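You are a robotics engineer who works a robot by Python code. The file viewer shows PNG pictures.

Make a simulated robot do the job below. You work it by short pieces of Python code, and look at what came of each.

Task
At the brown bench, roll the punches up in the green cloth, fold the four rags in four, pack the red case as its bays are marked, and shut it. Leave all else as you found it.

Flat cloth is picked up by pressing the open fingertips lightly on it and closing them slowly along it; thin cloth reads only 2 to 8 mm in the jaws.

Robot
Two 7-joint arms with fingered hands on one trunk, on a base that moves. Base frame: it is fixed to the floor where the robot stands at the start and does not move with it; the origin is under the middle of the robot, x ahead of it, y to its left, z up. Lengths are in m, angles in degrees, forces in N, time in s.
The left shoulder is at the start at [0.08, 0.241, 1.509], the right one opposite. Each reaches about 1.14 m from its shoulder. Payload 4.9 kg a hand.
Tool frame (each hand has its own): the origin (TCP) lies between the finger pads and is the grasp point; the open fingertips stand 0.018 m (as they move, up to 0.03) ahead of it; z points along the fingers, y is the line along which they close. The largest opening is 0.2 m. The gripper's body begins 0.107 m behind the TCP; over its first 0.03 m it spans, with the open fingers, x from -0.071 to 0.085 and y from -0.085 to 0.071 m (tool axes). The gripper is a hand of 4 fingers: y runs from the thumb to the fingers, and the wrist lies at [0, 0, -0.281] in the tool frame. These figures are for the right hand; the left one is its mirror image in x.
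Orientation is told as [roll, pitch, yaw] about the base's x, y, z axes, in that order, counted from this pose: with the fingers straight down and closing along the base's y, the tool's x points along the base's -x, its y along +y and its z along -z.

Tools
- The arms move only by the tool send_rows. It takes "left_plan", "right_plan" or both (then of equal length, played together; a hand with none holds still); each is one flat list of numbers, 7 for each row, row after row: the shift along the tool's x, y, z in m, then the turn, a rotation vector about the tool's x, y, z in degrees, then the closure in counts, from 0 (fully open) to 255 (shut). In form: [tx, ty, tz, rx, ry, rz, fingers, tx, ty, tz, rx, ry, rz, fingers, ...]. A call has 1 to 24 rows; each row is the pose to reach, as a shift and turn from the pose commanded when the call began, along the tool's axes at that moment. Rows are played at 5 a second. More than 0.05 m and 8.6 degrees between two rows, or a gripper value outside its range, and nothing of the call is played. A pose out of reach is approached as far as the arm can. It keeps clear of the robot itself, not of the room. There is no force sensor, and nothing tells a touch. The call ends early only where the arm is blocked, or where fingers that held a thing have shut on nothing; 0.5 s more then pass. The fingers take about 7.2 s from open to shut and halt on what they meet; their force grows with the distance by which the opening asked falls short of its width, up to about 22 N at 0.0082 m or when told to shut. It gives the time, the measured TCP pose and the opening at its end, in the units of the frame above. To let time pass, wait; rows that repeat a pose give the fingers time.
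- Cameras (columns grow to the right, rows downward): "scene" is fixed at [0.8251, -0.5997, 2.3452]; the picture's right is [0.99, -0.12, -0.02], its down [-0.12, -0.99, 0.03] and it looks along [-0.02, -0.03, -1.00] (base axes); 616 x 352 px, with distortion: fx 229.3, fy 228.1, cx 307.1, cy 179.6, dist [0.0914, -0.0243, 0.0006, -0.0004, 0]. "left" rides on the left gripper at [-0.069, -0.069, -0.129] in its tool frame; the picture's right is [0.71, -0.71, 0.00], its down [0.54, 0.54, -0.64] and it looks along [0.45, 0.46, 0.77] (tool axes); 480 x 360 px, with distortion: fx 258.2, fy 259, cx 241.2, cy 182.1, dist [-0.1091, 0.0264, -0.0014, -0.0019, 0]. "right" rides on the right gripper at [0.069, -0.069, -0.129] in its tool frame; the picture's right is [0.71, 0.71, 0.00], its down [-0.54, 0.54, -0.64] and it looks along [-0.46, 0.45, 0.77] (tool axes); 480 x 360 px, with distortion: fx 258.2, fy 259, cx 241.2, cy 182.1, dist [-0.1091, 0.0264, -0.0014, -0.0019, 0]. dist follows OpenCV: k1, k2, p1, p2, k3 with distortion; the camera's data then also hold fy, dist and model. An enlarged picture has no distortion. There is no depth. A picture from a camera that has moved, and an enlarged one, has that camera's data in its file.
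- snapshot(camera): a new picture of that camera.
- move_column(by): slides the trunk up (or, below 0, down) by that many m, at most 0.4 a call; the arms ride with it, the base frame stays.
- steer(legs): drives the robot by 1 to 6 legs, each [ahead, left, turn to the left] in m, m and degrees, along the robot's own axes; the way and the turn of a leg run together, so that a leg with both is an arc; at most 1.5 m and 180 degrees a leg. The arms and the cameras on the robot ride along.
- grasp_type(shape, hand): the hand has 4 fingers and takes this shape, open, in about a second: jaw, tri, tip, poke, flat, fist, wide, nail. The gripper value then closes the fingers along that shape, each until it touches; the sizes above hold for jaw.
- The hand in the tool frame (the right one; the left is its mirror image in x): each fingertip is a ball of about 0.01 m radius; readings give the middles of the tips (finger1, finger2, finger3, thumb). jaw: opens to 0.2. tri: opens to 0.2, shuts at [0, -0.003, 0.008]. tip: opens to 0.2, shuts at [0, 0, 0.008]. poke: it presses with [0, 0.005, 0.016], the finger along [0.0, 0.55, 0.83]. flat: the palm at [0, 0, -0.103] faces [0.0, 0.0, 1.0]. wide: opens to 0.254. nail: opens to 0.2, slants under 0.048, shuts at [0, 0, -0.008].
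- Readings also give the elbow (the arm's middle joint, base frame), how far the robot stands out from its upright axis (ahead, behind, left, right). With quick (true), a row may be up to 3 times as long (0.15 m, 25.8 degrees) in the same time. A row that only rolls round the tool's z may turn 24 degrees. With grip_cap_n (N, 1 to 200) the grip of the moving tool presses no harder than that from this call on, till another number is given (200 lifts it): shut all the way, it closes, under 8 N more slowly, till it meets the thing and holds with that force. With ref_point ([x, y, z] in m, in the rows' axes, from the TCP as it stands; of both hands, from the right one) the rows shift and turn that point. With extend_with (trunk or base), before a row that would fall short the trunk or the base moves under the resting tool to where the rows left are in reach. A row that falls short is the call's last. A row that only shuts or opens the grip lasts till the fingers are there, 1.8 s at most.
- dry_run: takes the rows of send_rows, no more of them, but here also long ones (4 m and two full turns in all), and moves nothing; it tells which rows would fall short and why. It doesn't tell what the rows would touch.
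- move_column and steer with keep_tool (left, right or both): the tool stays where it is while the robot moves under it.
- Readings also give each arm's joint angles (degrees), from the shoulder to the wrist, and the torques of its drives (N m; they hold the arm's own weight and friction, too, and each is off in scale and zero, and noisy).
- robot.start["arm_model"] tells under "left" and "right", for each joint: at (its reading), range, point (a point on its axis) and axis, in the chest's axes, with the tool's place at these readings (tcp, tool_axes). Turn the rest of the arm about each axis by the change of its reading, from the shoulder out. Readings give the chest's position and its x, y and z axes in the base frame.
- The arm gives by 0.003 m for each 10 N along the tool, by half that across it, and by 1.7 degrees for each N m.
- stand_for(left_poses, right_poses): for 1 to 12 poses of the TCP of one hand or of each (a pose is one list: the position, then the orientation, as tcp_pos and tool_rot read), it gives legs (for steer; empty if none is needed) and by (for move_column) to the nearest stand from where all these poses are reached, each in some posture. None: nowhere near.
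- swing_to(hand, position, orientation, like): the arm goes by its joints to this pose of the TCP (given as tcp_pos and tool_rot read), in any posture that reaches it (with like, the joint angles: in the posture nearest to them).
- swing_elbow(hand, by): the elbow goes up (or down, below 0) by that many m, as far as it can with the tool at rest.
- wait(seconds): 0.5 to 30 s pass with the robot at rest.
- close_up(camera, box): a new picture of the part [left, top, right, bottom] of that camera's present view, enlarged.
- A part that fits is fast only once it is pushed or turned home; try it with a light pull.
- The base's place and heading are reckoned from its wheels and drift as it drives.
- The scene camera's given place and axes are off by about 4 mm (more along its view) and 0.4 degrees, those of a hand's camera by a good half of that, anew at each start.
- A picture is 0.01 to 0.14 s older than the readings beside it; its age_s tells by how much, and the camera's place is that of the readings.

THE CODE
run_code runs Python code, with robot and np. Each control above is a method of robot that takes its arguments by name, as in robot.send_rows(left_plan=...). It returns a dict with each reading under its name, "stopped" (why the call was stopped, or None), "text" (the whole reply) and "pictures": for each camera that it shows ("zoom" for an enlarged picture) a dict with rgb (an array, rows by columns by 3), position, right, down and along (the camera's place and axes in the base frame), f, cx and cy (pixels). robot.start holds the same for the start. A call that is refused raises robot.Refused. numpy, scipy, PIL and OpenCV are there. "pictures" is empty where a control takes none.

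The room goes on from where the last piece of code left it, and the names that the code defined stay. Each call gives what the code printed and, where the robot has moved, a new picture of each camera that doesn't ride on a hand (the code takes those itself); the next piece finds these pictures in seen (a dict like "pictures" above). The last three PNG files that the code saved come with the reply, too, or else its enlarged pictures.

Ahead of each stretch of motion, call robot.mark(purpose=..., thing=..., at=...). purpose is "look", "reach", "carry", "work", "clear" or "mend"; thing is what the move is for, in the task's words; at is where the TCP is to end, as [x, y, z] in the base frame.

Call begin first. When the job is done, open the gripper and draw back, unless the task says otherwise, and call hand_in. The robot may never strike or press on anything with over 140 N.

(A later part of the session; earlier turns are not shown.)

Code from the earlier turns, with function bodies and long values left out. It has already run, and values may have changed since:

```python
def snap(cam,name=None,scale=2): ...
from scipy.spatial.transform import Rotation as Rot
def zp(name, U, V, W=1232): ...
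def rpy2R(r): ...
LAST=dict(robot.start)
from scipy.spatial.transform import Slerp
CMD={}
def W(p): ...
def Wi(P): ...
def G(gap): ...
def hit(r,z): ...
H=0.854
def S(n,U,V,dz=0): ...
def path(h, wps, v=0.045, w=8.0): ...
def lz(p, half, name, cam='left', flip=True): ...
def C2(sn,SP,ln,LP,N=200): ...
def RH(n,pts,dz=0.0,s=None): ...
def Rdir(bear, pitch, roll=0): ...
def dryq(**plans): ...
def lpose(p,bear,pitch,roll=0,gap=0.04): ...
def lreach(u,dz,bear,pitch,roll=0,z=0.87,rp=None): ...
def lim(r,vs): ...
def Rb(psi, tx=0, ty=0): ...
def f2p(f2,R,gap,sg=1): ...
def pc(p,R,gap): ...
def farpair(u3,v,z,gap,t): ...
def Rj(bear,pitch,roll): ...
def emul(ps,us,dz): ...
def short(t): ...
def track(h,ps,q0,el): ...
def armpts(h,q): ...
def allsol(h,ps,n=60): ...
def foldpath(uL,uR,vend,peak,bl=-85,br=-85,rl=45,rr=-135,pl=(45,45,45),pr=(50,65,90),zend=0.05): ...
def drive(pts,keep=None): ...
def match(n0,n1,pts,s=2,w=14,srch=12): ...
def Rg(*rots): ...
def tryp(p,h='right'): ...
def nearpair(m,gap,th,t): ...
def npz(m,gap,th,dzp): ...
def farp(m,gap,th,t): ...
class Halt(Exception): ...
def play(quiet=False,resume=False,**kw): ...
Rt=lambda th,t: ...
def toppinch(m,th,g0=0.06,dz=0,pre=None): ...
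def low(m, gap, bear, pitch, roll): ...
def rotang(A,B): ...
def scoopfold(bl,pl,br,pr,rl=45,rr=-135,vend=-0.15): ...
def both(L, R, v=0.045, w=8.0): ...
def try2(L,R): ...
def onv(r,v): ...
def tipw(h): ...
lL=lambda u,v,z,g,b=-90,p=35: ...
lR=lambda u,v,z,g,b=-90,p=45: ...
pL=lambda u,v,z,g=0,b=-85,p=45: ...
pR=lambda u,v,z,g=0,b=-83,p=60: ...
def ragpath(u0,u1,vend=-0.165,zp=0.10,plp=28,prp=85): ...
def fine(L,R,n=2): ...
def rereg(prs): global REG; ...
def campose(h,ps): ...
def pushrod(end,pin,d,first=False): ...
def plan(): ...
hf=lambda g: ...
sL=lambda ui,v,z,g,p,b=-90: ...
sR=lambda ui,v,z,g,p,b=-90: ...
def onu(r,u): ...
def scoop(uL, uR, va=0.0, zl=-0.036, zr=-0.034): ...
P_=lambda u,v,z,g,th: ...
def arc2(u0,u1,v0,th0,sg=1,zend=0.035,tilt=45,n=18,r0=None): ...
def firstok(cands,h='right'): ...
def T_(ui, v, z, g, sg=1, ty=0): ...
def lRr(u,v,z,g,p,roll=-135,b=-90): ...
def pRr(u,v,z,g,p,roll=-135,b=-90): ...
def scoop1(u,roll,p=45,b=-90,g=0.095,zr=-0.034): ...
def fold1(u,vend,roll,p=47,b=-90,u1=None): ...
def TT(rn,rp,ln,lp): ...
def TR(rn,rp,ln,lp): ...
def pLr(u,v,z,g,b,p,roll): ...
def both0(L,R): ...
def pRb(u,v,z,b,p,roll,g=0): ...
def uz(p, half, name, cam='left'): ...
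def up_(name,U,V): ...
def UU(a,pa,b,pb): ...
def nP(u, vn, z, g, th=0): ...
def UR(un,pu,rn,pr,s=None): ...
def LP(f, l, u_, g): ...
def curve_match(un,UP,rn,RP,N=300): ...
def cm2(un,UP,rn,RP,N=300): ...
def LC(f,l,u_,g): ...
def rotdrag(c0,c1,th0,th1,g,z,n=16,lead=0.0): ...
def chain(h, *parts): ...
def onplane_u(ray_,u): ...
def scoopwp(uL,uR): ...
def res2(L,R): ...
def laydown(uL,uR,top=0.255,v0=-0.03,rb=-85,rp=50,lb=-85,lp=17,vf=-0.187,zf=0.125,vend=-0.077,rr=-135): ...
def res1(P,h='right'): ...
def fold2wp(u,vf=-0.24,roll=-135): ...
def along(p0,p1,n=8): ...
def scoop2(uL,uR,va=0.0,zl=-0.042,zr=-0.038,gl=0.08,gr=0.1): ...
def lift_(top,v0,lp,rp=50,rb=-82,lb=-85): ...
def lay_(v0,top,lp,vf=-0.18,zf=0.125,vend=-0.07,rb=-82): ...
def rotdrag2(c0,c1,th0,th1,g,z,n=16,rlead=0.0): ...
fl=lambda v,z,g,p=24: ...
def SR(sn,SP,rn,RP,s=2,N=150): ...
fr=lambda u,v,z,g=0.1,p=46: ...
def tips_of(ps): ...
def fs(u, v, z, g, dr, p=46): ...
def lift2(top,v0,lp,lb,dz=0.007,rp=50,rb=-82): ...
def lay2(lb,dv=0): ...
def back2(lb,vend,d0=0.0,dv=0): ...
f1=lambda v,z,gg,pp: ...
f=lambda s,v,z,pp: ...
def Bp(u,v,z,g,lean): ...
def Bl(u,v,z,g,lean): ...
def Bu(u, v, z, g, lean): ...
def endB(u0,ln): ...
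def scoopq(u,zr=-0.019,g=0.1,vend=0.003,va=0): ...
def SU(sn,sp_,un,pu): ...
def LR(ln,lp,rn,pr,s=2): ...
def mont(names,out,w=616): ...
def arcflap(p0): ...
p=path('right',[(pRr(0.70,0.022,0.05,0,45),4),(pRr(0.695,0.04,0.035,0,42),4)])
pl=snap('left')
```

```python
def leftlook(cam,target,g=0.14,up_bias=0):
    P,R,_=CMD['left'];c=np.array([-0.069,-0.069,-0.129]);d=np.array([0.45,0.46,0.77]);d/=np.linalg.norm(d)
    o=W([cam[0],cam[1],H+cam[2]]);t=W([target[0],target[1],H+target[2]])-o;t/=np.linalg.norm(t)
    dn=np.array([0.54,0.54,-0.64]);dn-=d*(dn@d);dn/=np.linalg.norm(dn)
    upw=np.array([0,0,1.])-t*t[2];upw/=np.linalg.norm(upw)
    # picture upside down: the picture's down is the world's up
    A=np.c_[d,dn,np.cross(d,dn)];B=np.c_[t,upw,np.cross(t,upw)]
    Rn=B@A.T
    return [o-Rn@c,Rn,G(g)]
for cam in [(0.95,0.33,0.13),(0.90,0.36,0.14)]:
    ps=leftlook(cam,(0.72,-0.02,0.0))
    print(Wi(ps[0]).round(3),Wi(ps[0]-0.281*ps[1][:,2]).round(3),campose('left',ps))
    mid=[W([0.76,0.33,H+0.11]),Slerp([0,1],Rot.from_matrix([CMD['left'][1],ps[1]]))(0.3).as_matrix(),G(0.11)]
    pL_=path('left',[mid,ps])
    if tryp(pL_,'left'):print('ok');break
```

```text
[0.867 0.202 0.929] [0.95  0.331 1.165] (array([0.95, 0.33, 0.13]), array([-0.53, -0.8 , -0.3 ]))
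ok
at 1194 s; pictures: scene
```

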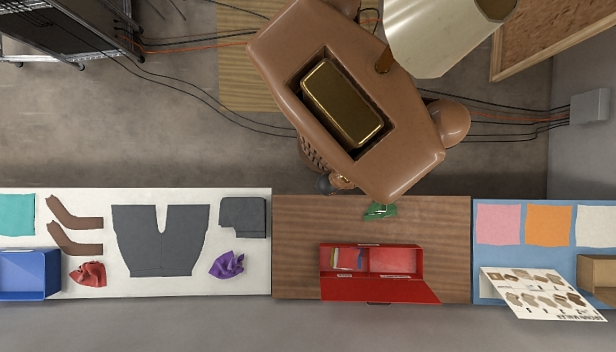

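```python
ps=leftlook((1.0,0.35,0.13),(0.72,-0.03,0.0),g=0.12)
print(Wi(ps[0]).round(3))
mid=[W([0.76,0.33,H+0.11]),Slerp([0,1],Rot.from_matrix([CMD['left'][1],ps[1]]))(0.3).as_matrix(),G(0.11)]
pL_=path('left',[mid,ps])
Lp=[mid,ps,ps,ps,ps,ps]
Rp=[CMD['right'],CMD['right'],pRr(0.70,0.04,0.035,0,42),lRr(0.70,0.06,-0.02,0.1,45),lRr(0.70,0.008,-0.012,0.03,45),lRr(0.70,0.008,-0.012,0.085,72)]
t=dryq(left=Lp,right=Rp);print(t[:3])
if all('every row' in x for x in t[:2] if 'hand' in x):
    robot.mark(purpose='clear',thing='left hand out of the way of the punch roll',at=list(ps[0]))
    play(left=pL_)
    robot.mark(purpose='mend',thing='green cloth: open the loose outer flap',at=list(pRr(0.695,0.04,0.035,0,42)[0]))
    p=path('right',[(pRr(0.70,0.022,0.05,0,45),4),(pRr(0.695,0.04,0.035,0,42),4)])
    if tryp(p):play(right=p,resume=True,grip_cap_n=8)
snap('right','r')
z=lz([0.70,-0.06,H+0.02],0.16,'c',cam='left')
z=lz([0.70,-0.12,H],0.2,'a',cam='scene')
```

```text
[0.91  0.226 0.934]
['every row is in reach', 'left fingertips at the last pose, as now bent (base frame): [[1.507, -0.551, 0.904], [1.461, -0.601, 0.951], [1.522, -0.659, 0.952], [1.569, -0.607, 0.903]]', 'right fingertips at the last pose, as now bent (base frame): [[1.271, -0.817, 0.853], [1.29, -0.82, 0.853], [1.286, -0.834, 0.859], [1.27, -0.834, 0.858]]']
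left t 1196.2 tcp [0.9107 0.2266 0.9337] err [1.  0.9 0.2] gap 0.1197 q [-49.9, 47.4, -39.3, 45.5, 62.8, -87.6, -138.4]
right t 1198.3 tcp [0.6961 0.0457 0.8939] err [ 1.  -0.4 -0.5] gap 0.0168 q [9.8, -57.1, 9.3, 131.5, -34.6, -97.4, -16.9]
at 1199 s; pictures: scene, s_r.png, z_c.png, z_a.png
```

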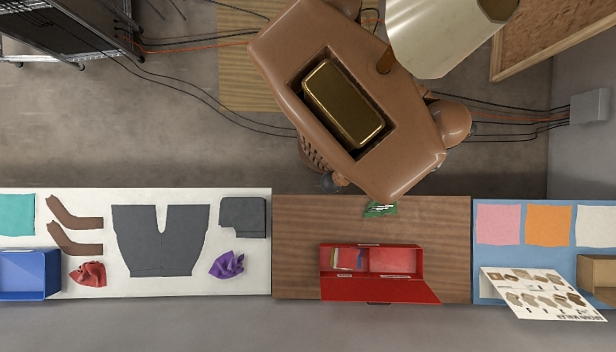

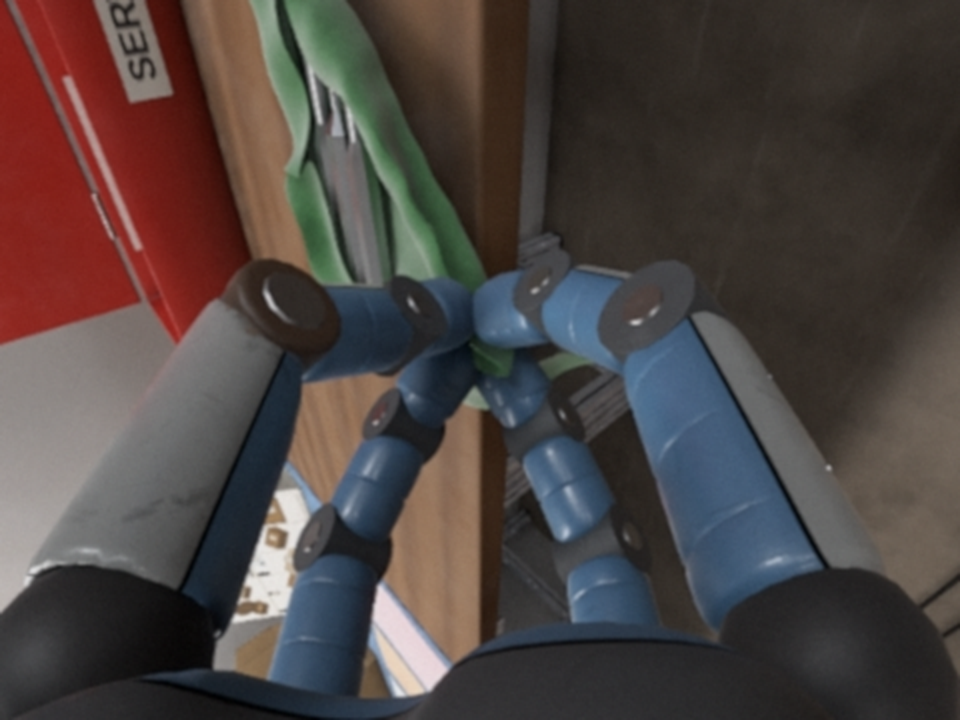

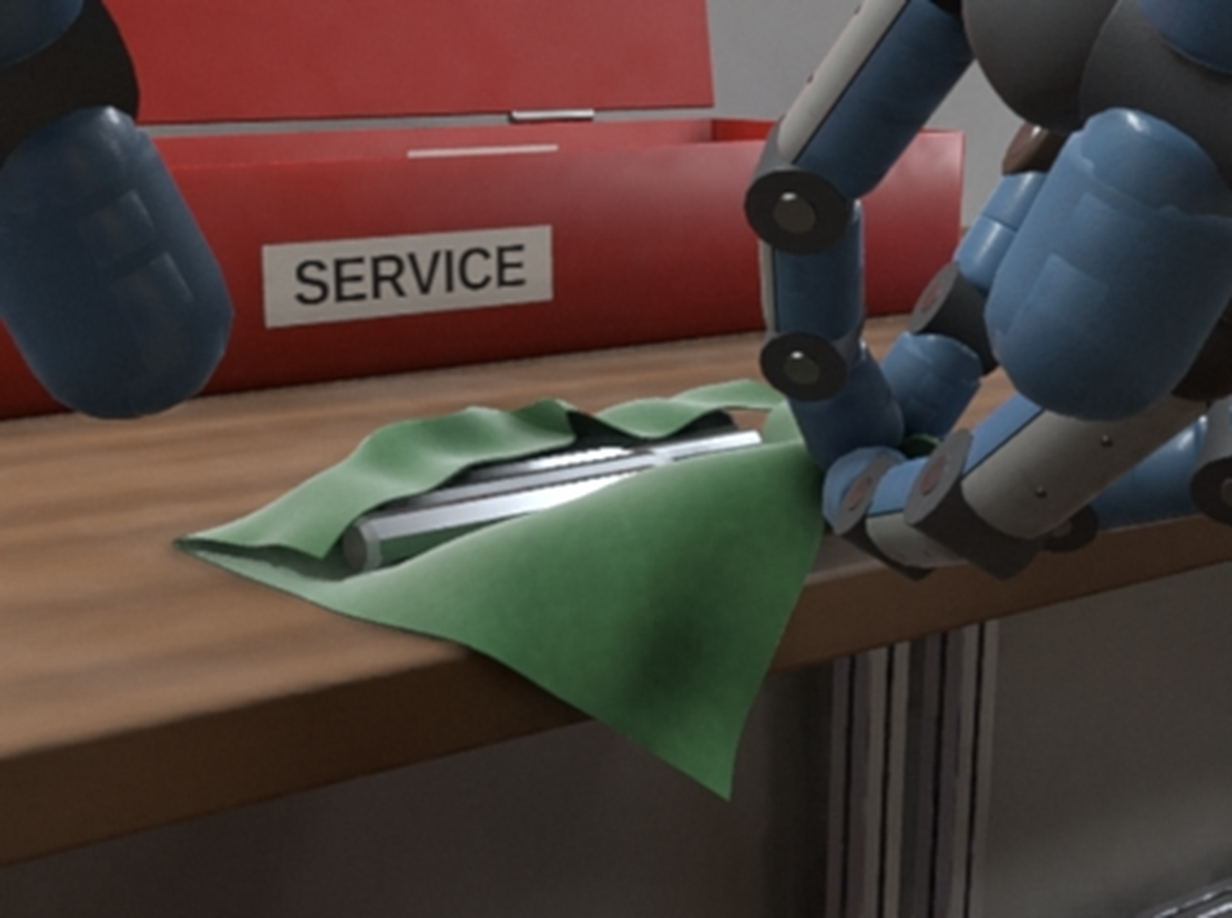

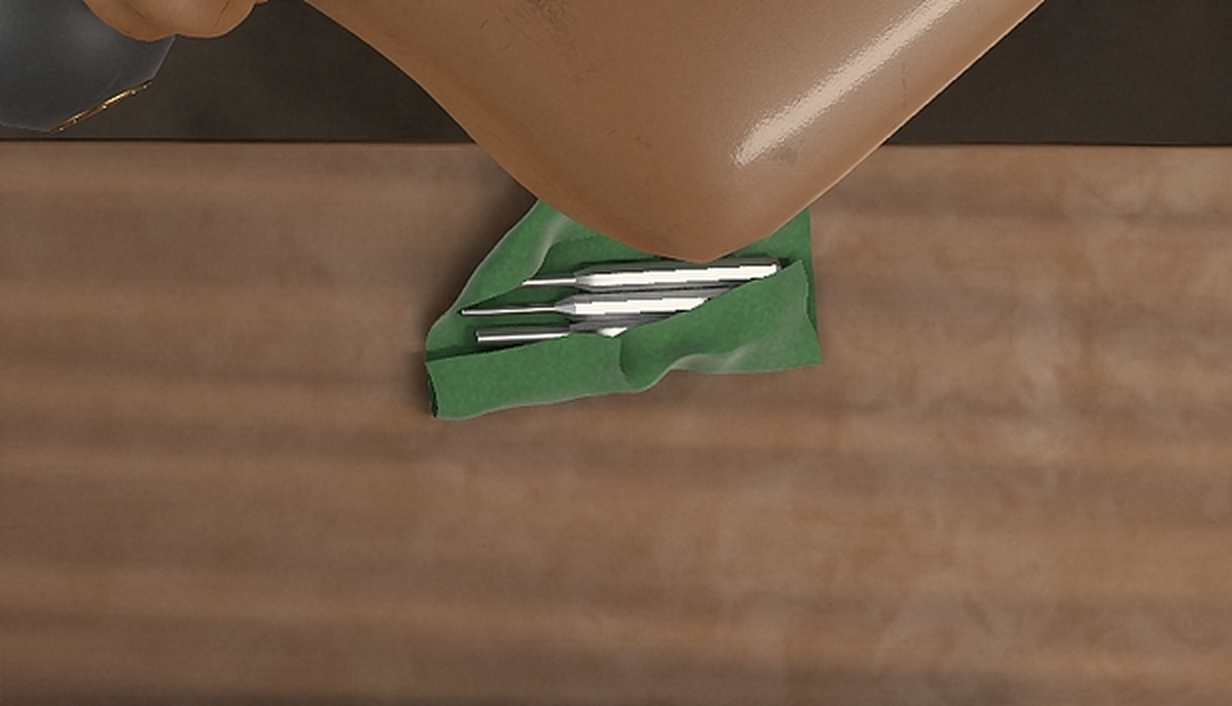

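```python
p=path('right',[(pRr(0.685,0.037,0.012,0,44),3),(pRr(0.68,0.045,0.008,0.05,46),7),(pRr(0.68,0.075,0.03,0.07,50),2),(pRr(0.69,0.04,0.10,0.09,70),3)])
if tryp(p):play(right=p,resume=True,grip_cap_n=8)
snap('right','r')
z=lz([0.70,-0.06,H+0.0],0.16,'c',cam='left')
z=lz([0.70,-0.12,H],0.2,'a',cam='scene')
```

```text
["right hand would fall short: row 14, 15 (row 14: the arm would meet the robot's body; short by 0.004 m and 1.0 degrees; the last pose is in reach with"] right hand would fall short: row 14, 15 (row 14: the arm would meet the robot's body; short by 0.004 m and 1.0 degrees; the last pose is in reach with the trunk moved by 0.1 m; with extend_with the robot looks for a place from which the rows are in reach)
at 1199 s; pictures: scene, s_r.png, z_c.png, z_a.png
```

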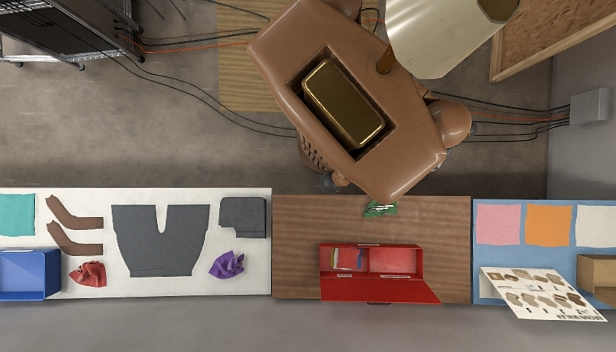

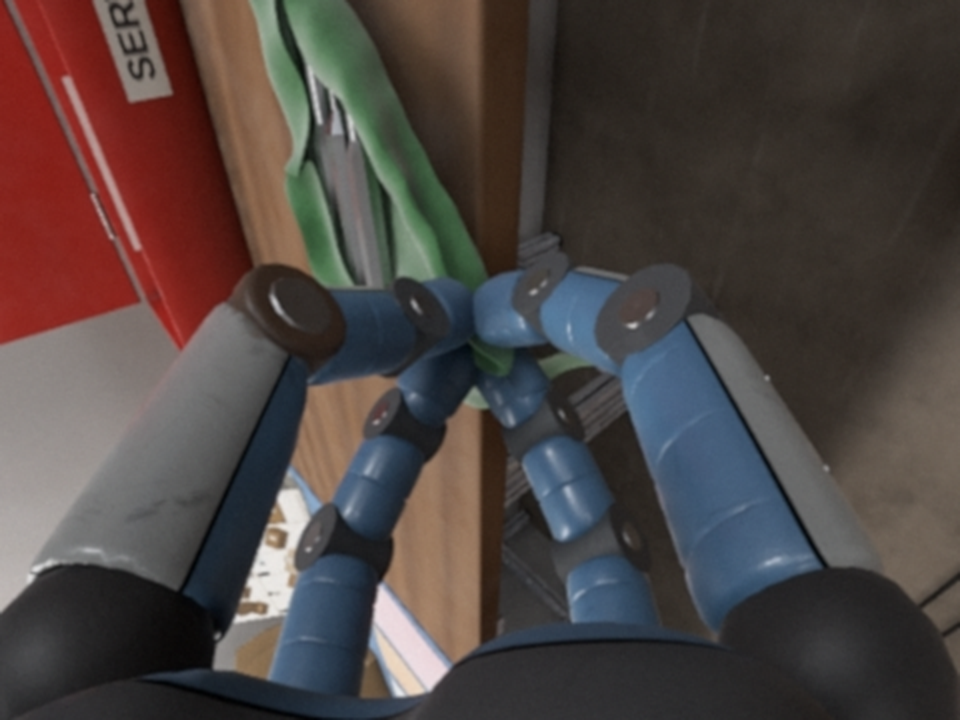

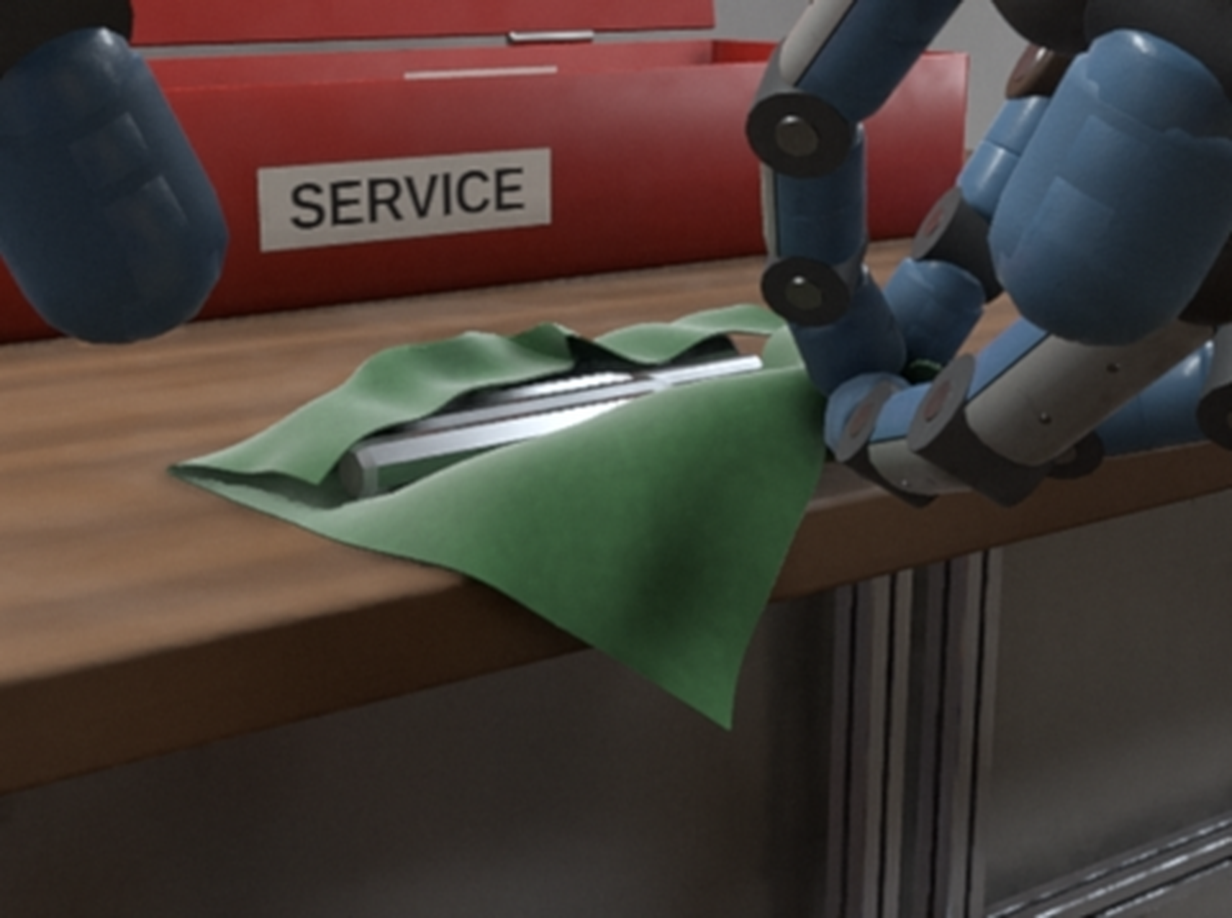

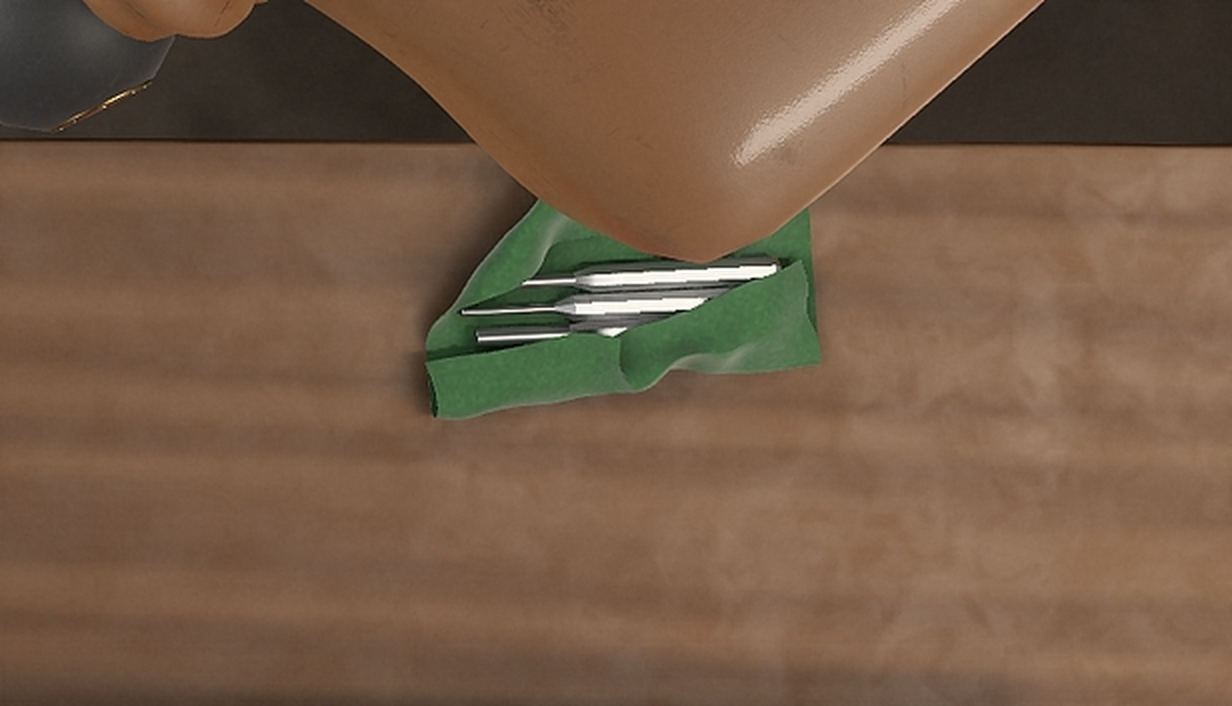

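```python
rel=[(pRr(0.685,0.037,0.012,0,44),3),(pRr(0.685,0.045,0.008,0.05,46),7),(pRr(0.69,0.07,0.025,0.07,48),2)]
p=firstok([rel+[pRr(0.70,0.03,0.075,0.08,55),pRr(0.70,-0.04,0.09,0.09,78)],rel+[pRr(0.72,0.03,0.07,0.08,52),pRr(0.72,-0.05,0.09,0.09,78)]])
play(right=p,resume=True,grip_cap_n=8)
snap('right','r')
z=lz([0.70,-0.06,H+0.0],0.16,'c',cam='left')
z=lz([0.70,-0.12,H],0.2,'a',cam='scene')
```

```text
["right hand would fall short: row 16, 17 (row 16: the arm would meet the robot's body; short by 0.022 m and 7.0 degrees; the last pose is in reach with"] right hand would fall short: row 16, 17 (row 16: the arm would meet the robot's body; short by 0.022 m and 7.0 degrees; the last pose is in reach with the trunk moved by -0.05 m; with extend_with the robot looks for a place from which the rows are in reach)
cand 1 18
right t 1203.2 tcp [ 0.7211 -0.0491  0.9515] err [ 1.  -0.9 -0.3] gap 0.0903 q [12.9, -63.5, 52.0, 135.4, 33.0, -85.1, -48.1]
at 1203 s; pictures: scene, s_r.png, z_c.png, z_a.png
```

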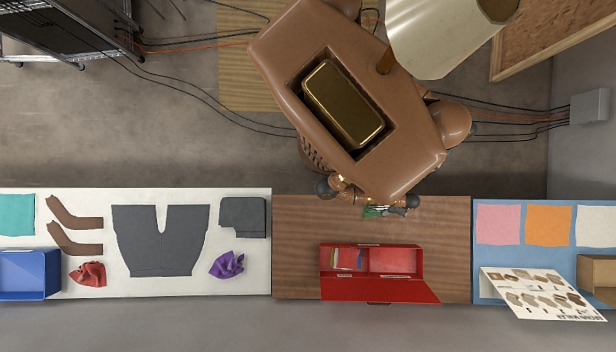

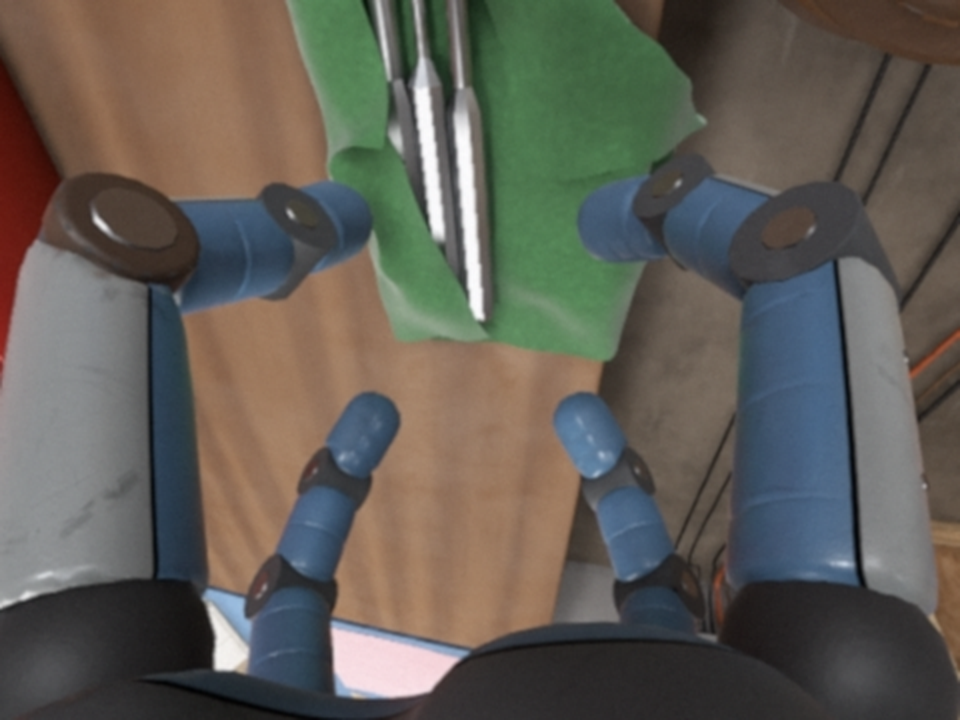

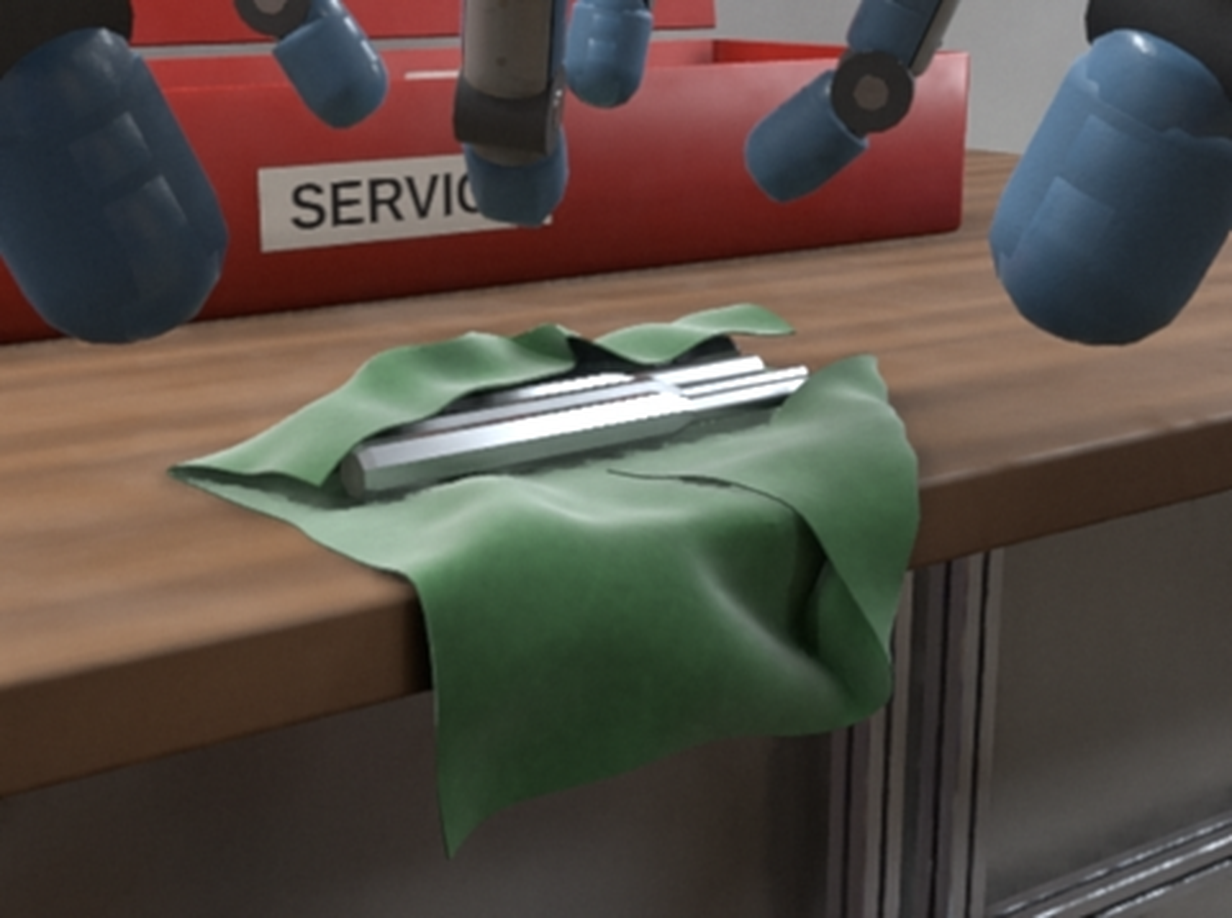

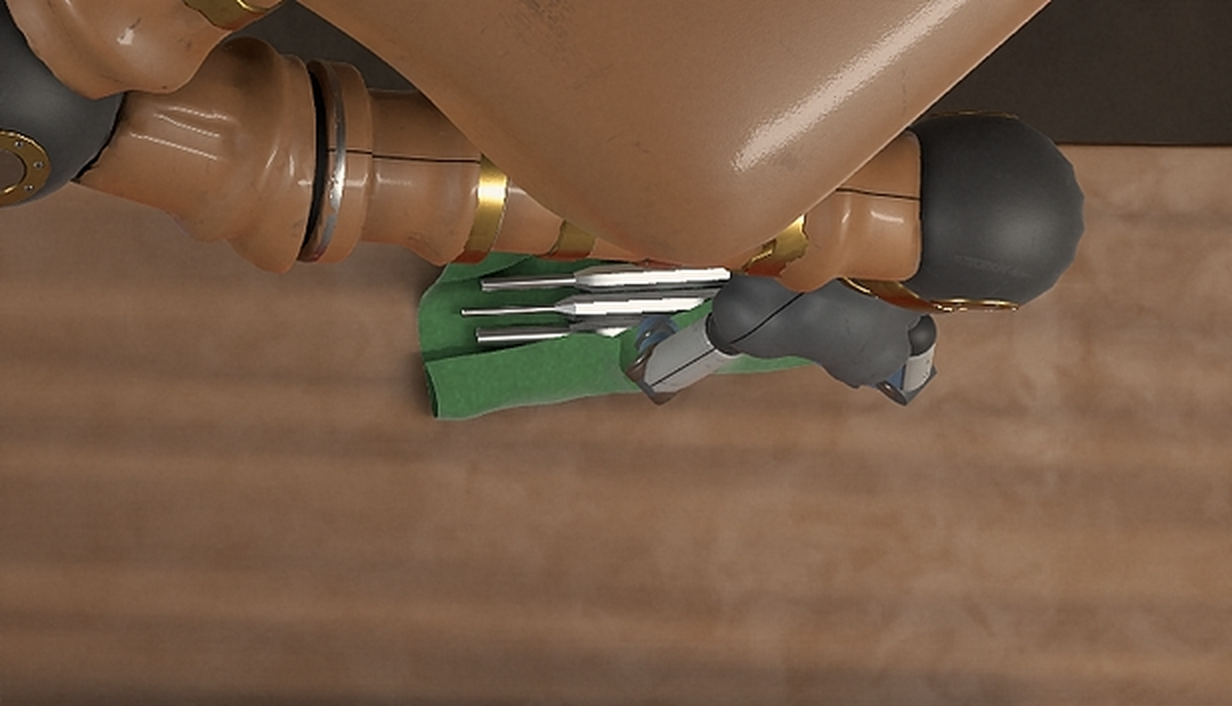

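```python
zr_=lz([0.68,-0.04,H],0.09,'b',cam='right',flip=False)
for q in [(610,470,0.003),(700,482,0.005),(800,512,0.008),(875,358,0.015),(915,470,0.01),(770,425,0.003),(170,470,0.003),(300,530,0.002),(405,572,0.002),(325,485,0.005),(352,472,0.008)]:
    print(q,Wi(hit(zp('c',q[0],q[1]),H+q[2])).round(4))
print('scene')
for q in [(482,286),(462,313),(476,337),(575,280),(420,310),(428,362),(437,417),(620,338)]:print(q,S('a',q[0],q[1],0.008).round(4))
o=RH('r',[(483,320,0.008),(467,90,0.008),(425,60,0.008),(398,80,0.008),(396,340,0.003),(488,338,0.005),(610,358,0.002),(332,155,0.01),(385,147,0.025),(603,365,0),(555,620,0),(663,5,0)],0,2)
```

```text
(610, 470, 0.003) [ 0.7145 -0.0408  0.857 ]
(700, 482, 0.005) [ 0.7082 -0.0124  0.859 ]
(800, 512, 0.008) [0.7134 0.0298 0.862 ]
(875, 358, 0.015) [ 0.6036 -0.0616  0.869 ]
(915, 470, 0.01) [0.6717 0.0239 0.864 ]
(770, 425, 0.003) [ 0.65  -0.054  0.857]
(170, 470, 0.003) [ 0.8041 -0.1068  0.857 ]
(300, 530, 0.002) [ 0.8012 -0.0424  0.856 ]
(405, 572, 0.002) [ 0.798  -0.0008  0.856 ]
(325, 485, 0.005) [ 0.7829 -0.0641  0.859 ]
(352, 472, 0.008) [ 0.7771 -0.061   0.862 ]
scene
(482, 286) [ 0.6174 -0.0777  0.862 ]
(462, 313) [ 0.6068 -0.0924  0.862 ]
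(476, 337) [ 0.6145 -0.1054  0.862 ]
(575, 280) [ 0.6674 -0.0742  0.862 ]
(420, 310) [ 0.5842 -0.0909  0.862 ]
(428, 362) [ 0.5887 -0.1191  0.862 ]
(437, 417) [ 0.5939 -0.149   0.862 ]
(620, 338) [ 0.6919 -0.1056  0.862 ]
(483, 320, 0.008) [ 0.7755 -0.0674]
(467, 90, 0.008) [ 0.6658 -0.0732]
(425, 60, 0.008) [ 0.6553 -0.0897]
(398, 80, 0.008) [ 0.6629 -0.1016]
(396, 340, 0.003) [ 0.8    -0.1194]
(488, 338, 0.005) [ 0.789  -0.0653]
(610, 358, 0.002) [0.7945 0.0005]
(332, 155, 0.01) [ 0.694  -0.1351]
(385, 147, 0.025) [ 0.6846 -0.1033]
(603, 365, 0) [ 0.8015 -0.0023]
(555, 620, 0) [1.1228 0.0009]
(663, 5, 0) [ 0.6349 -0.0027]
at 1203 s; pictures: z_b.png
```

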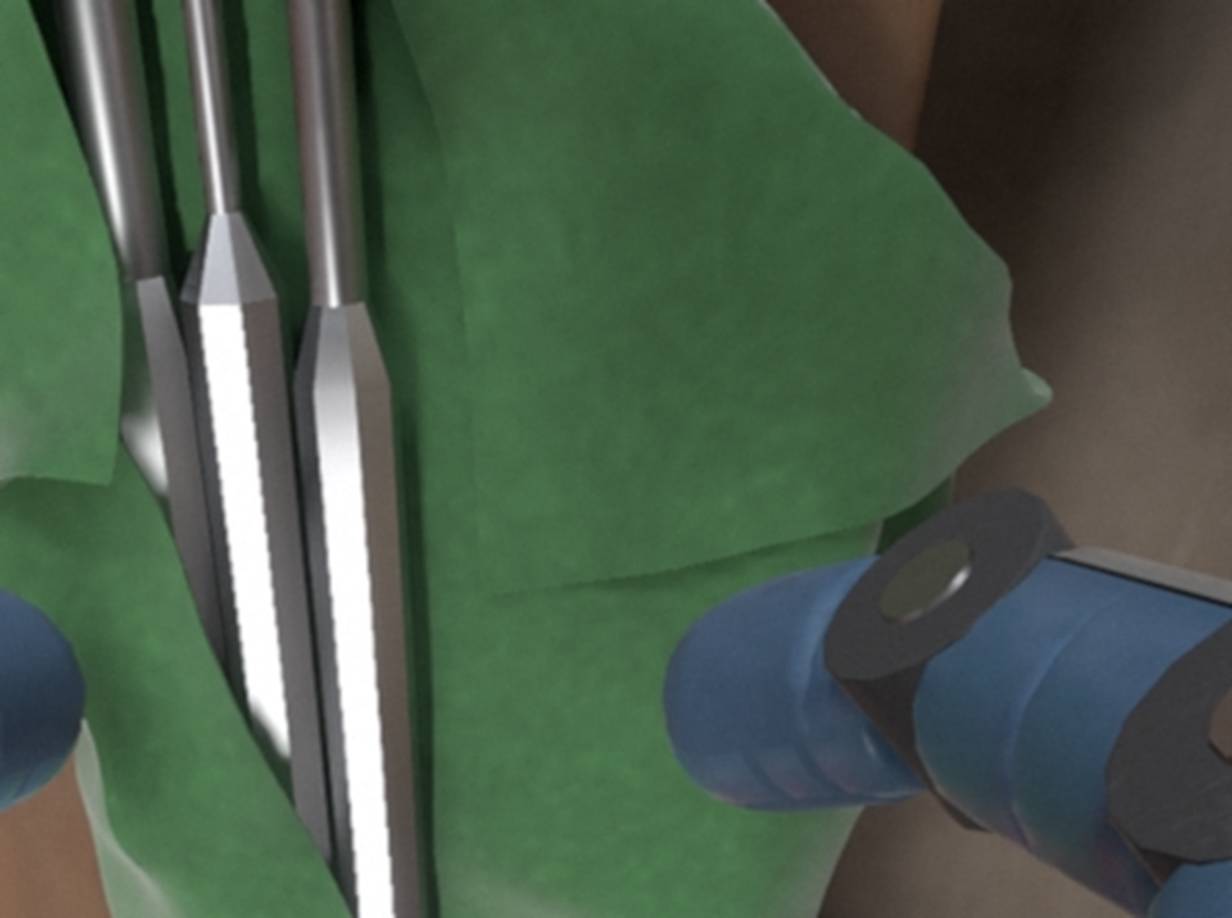

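```python
robot.mark(purpose='mend',thing='green cloth: stroke its folded corner open',at=list(Bl(0.63,0.02,0.008,0,-30)[0]))
def Lp_(u,v,z,g,lean,b=-180):return lRr(u,v,z,g,90+lean,-135,b)
cands=[]
for b,ln in[(-180,-32),(-160,-32),(-180,-42)]:
    f=lambda u,v,z,g=0:Lp_(u,v,z,g,ln,b)
    cands.append([f(0.70,-0.034,0.06,0.03),(f(0.686,-0.034,0.025),3),(f(0.684,-0.034,0.010),3),(f(0.655,-0.018,0.010),5),(f(0.632,0.002,0.0098),5),(f(0.62,0.022,0.004),3),(f(0.62,0.04,0.02),2),f(0.66,0.02,0.07,0.03)])
p=firstok(cands)
play(right=p,resume=True,grip_cap_n=8)
snap('right','r')
z=lz([0.70,-0.06,H+0.0],0.16,'c',cam='left')
z=lz([0.70,-0.12,H],0.2,'a',cam='scene')
```

```text
cand 0 35
right t 1212.1 tcp [0.6497 0.0196 0.939 ] err [ 0.1 -0.4 -1. ] gap 0.0306 q [-1.6, -59.2, 50.8, 127.5, 45.2, -115.1, 51.0]
at 1212 s; pictures: scene, s_r.png, z_c.png, z_a.png
```

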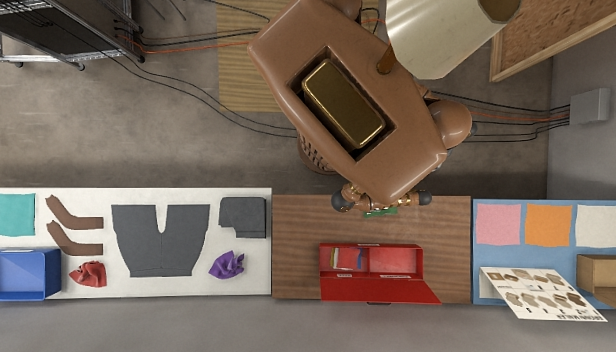

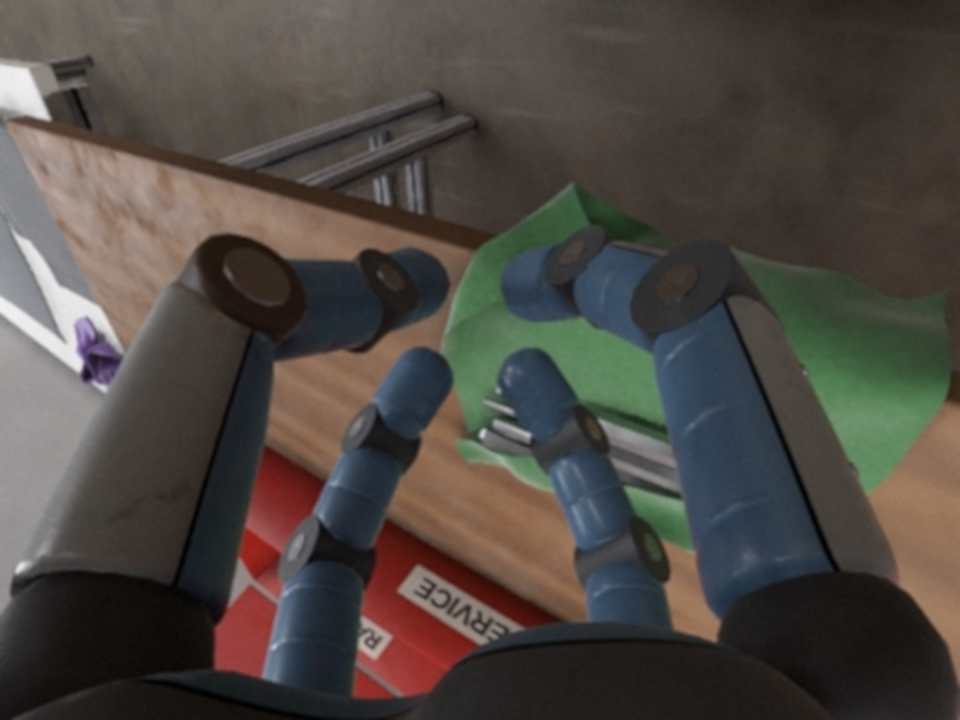

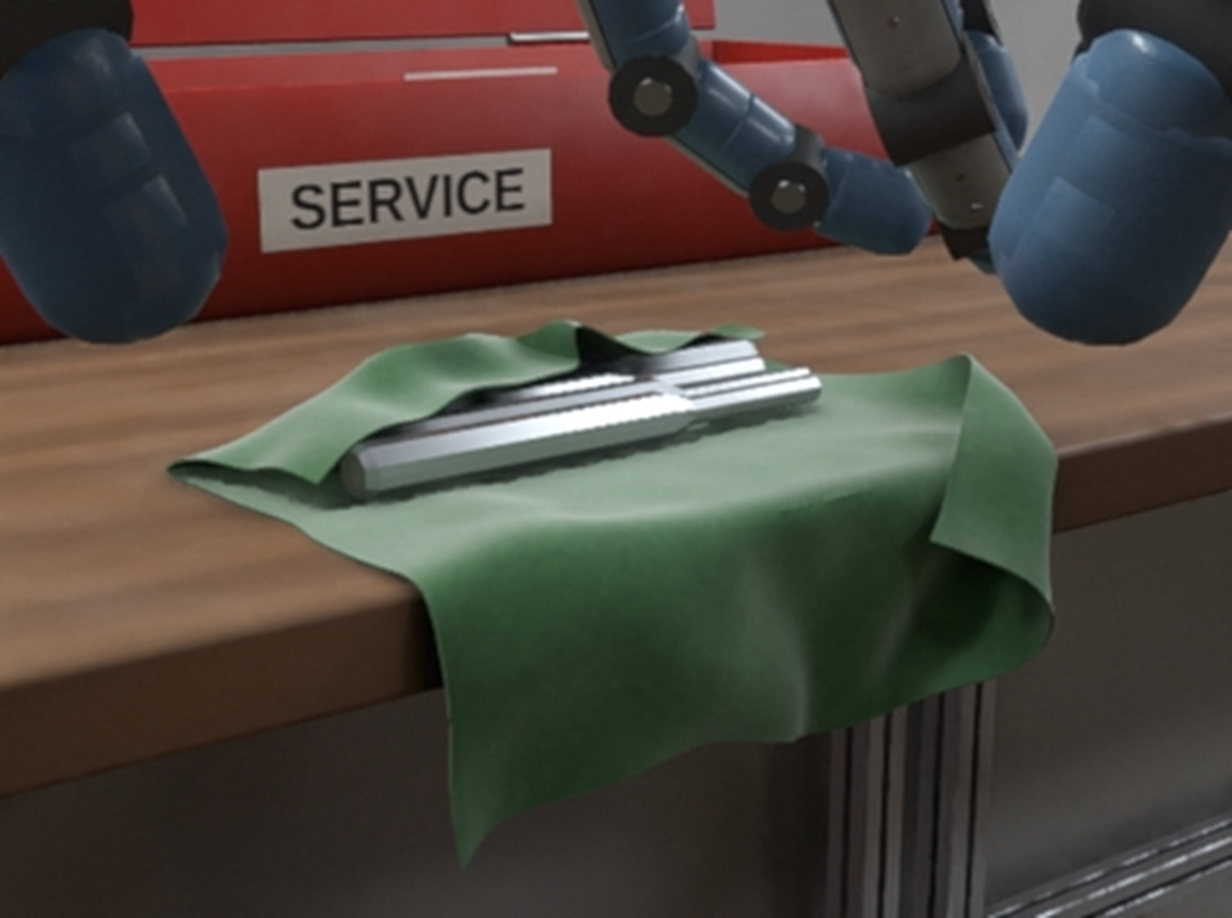

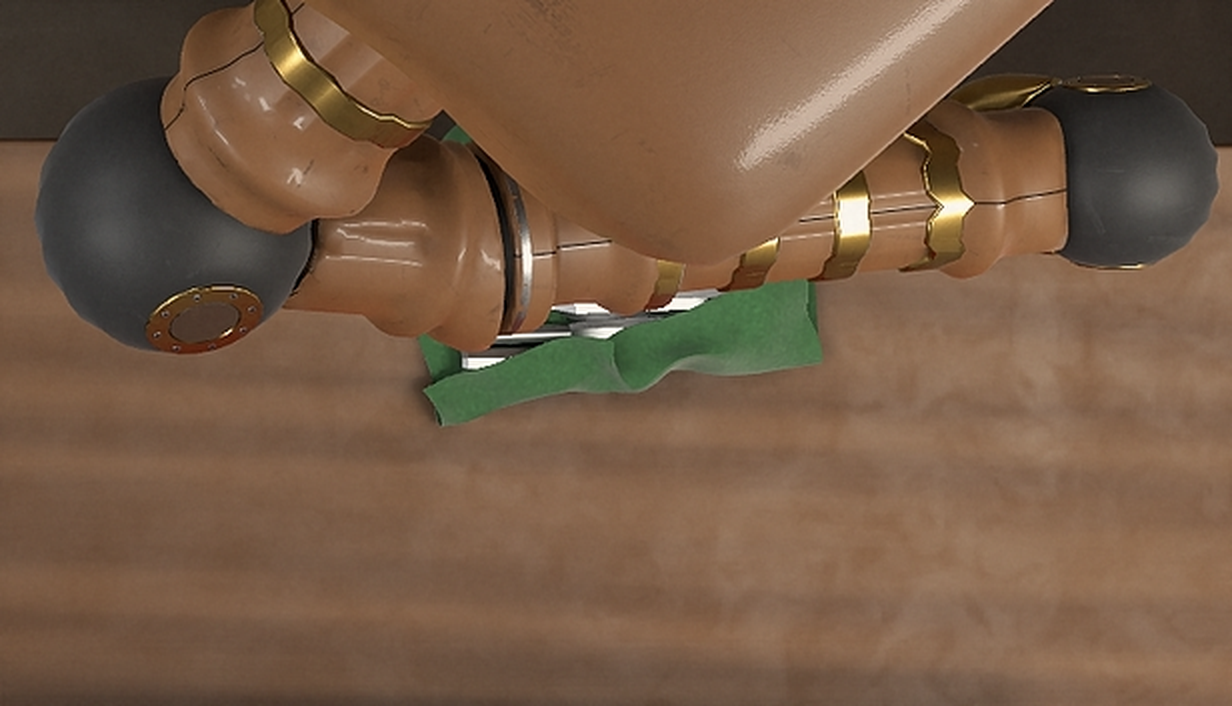

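```python
X1=LR('c',(932,542),'r',(587,222));X2=LR('c',(1052,620),'r',(574,183));X3=LR('c',(965,355),'r',(446,345))
```

```text
[ 0.6466  0.0147 -0.0156] 0.0062
[ 0.6258  0.0284 -0.0357] 0.0007
[ 0.5821 -0.0509  0.0161] 0.0034
at 1212 s; pictures: none, as the robot has not moved
```

```python
cands=[]
for b,pt in[(-150,52),(-160,55),(-140,50)]:
    f=lambda u,v,z,g=0:pRr(u,v,z,g,pt,-135,b)
    cands.append([f(0.685,0.04,0.02,0.01),(f(0.675,0.032,-0.02),3),(f(0.625,0.03,-0.02),4),(f(0.585,0.034,-0.015),3),(f(0.585,0.06,0.005),2),f(0.63,0.04,0.06,0.02)])
p=firstok(cands)
if p:play(right=p,resume=True,grip_cap_n=8)
snap('right','r')
z=lz([0.70,-0.06,H+0.0],0.16,'c',cam='left')
```

```text
cand 0 18
right t 1216.2 tcp [0.6346 0.042  0.9192] err [ 0.2 -0.5 -1.1] gap 0.0192 q [-13.5, -64.8, 34.3, 132.2, 32.1, -112.2, 45.3]
at 1216 s; pictures: scene, s_r.png, z_c.png
```

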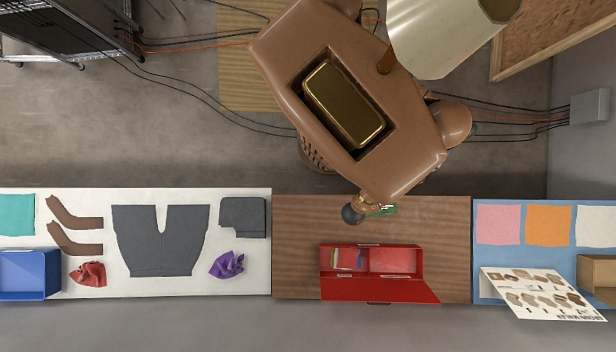

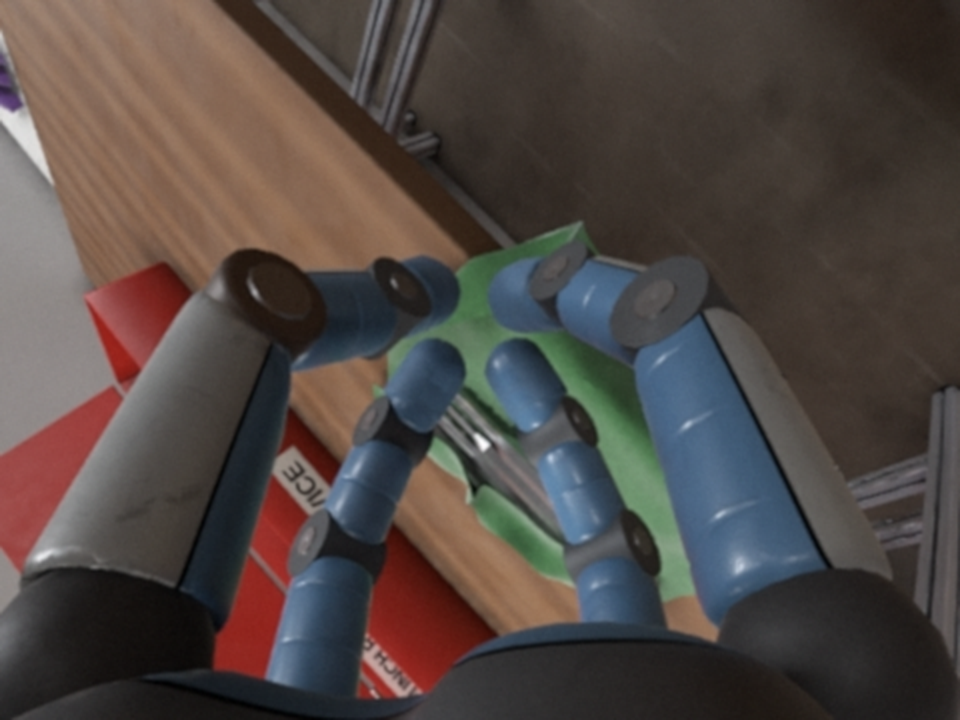

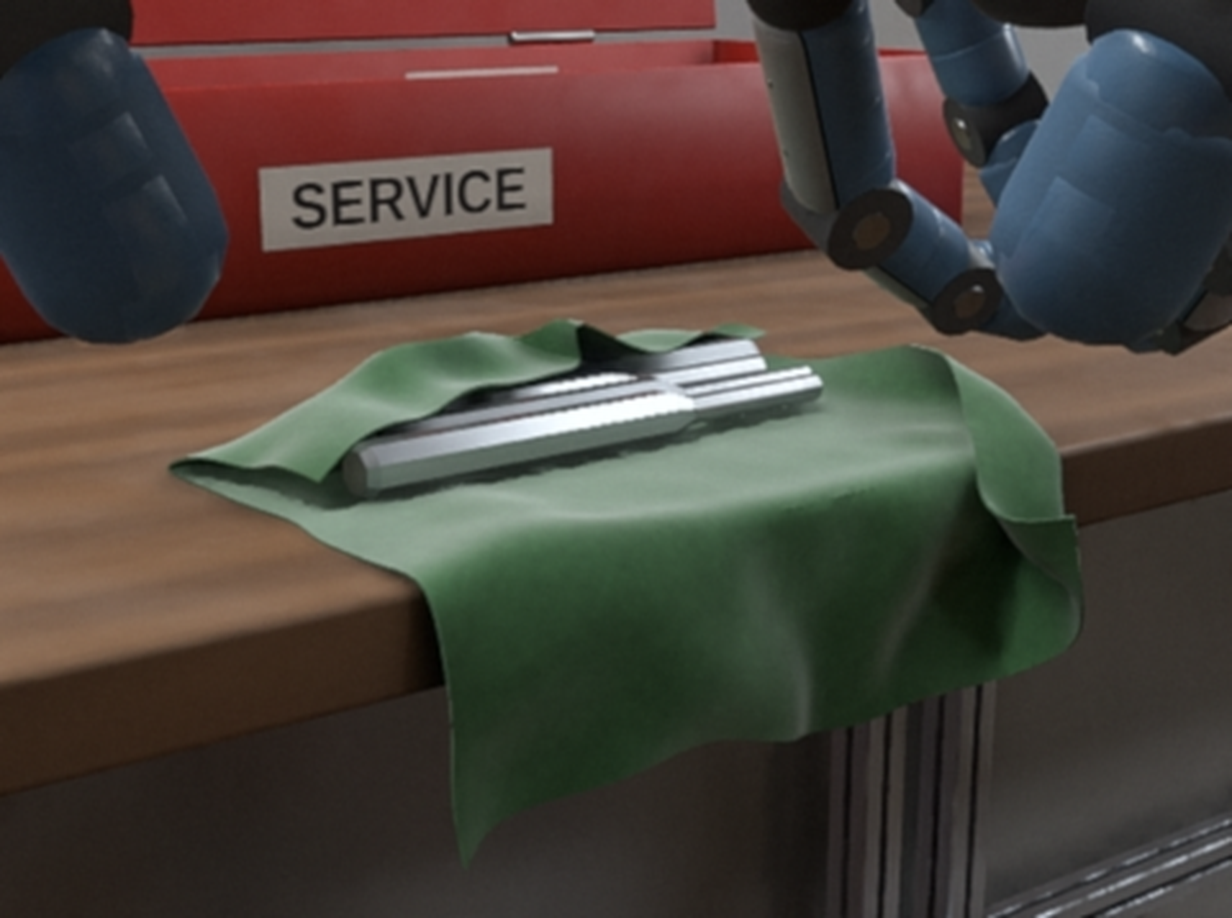

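```python
robot.mark(purpose='mend',thing='green cloth: spread it to its full length',at=list(P_(0.695,-0.12,0.01,0.175,-33)[0]))
p=firstok([[pRr(0.68,-0.04,0.09,0.09,70,-135,-140),P_(0.695,-0.12,0.07,0.172,-33)]])
play(right=p)
snap('right','r')
z=lz([0.70,-0.08,H+0.0],0.16,'c',cam='left')
z=lz([0.70,-0.12,H],0.2,'a',cam='scene')
print(tipw('right'))
```

```text
cand 0 7
right t 1218.2 tcp [ 0.6945 -0.1207  0.931 ] err [-0.6 -0.7 -1. ] gap 0.1128 q [11.5, -61.0, 64.7, 119.2, 52.6, -84.9, -33.9]
[[ 0.681  -0.0562  0.0687]
 [ 0.7592 -0.1061  0.069 ]
 [ 0.7084 -0.1844  0.0688]
 [ 0.6291 -0.1347  0.0685]]
at 1219 s; pictures: scene, s_r.png, z_c.png, z_a.png
```

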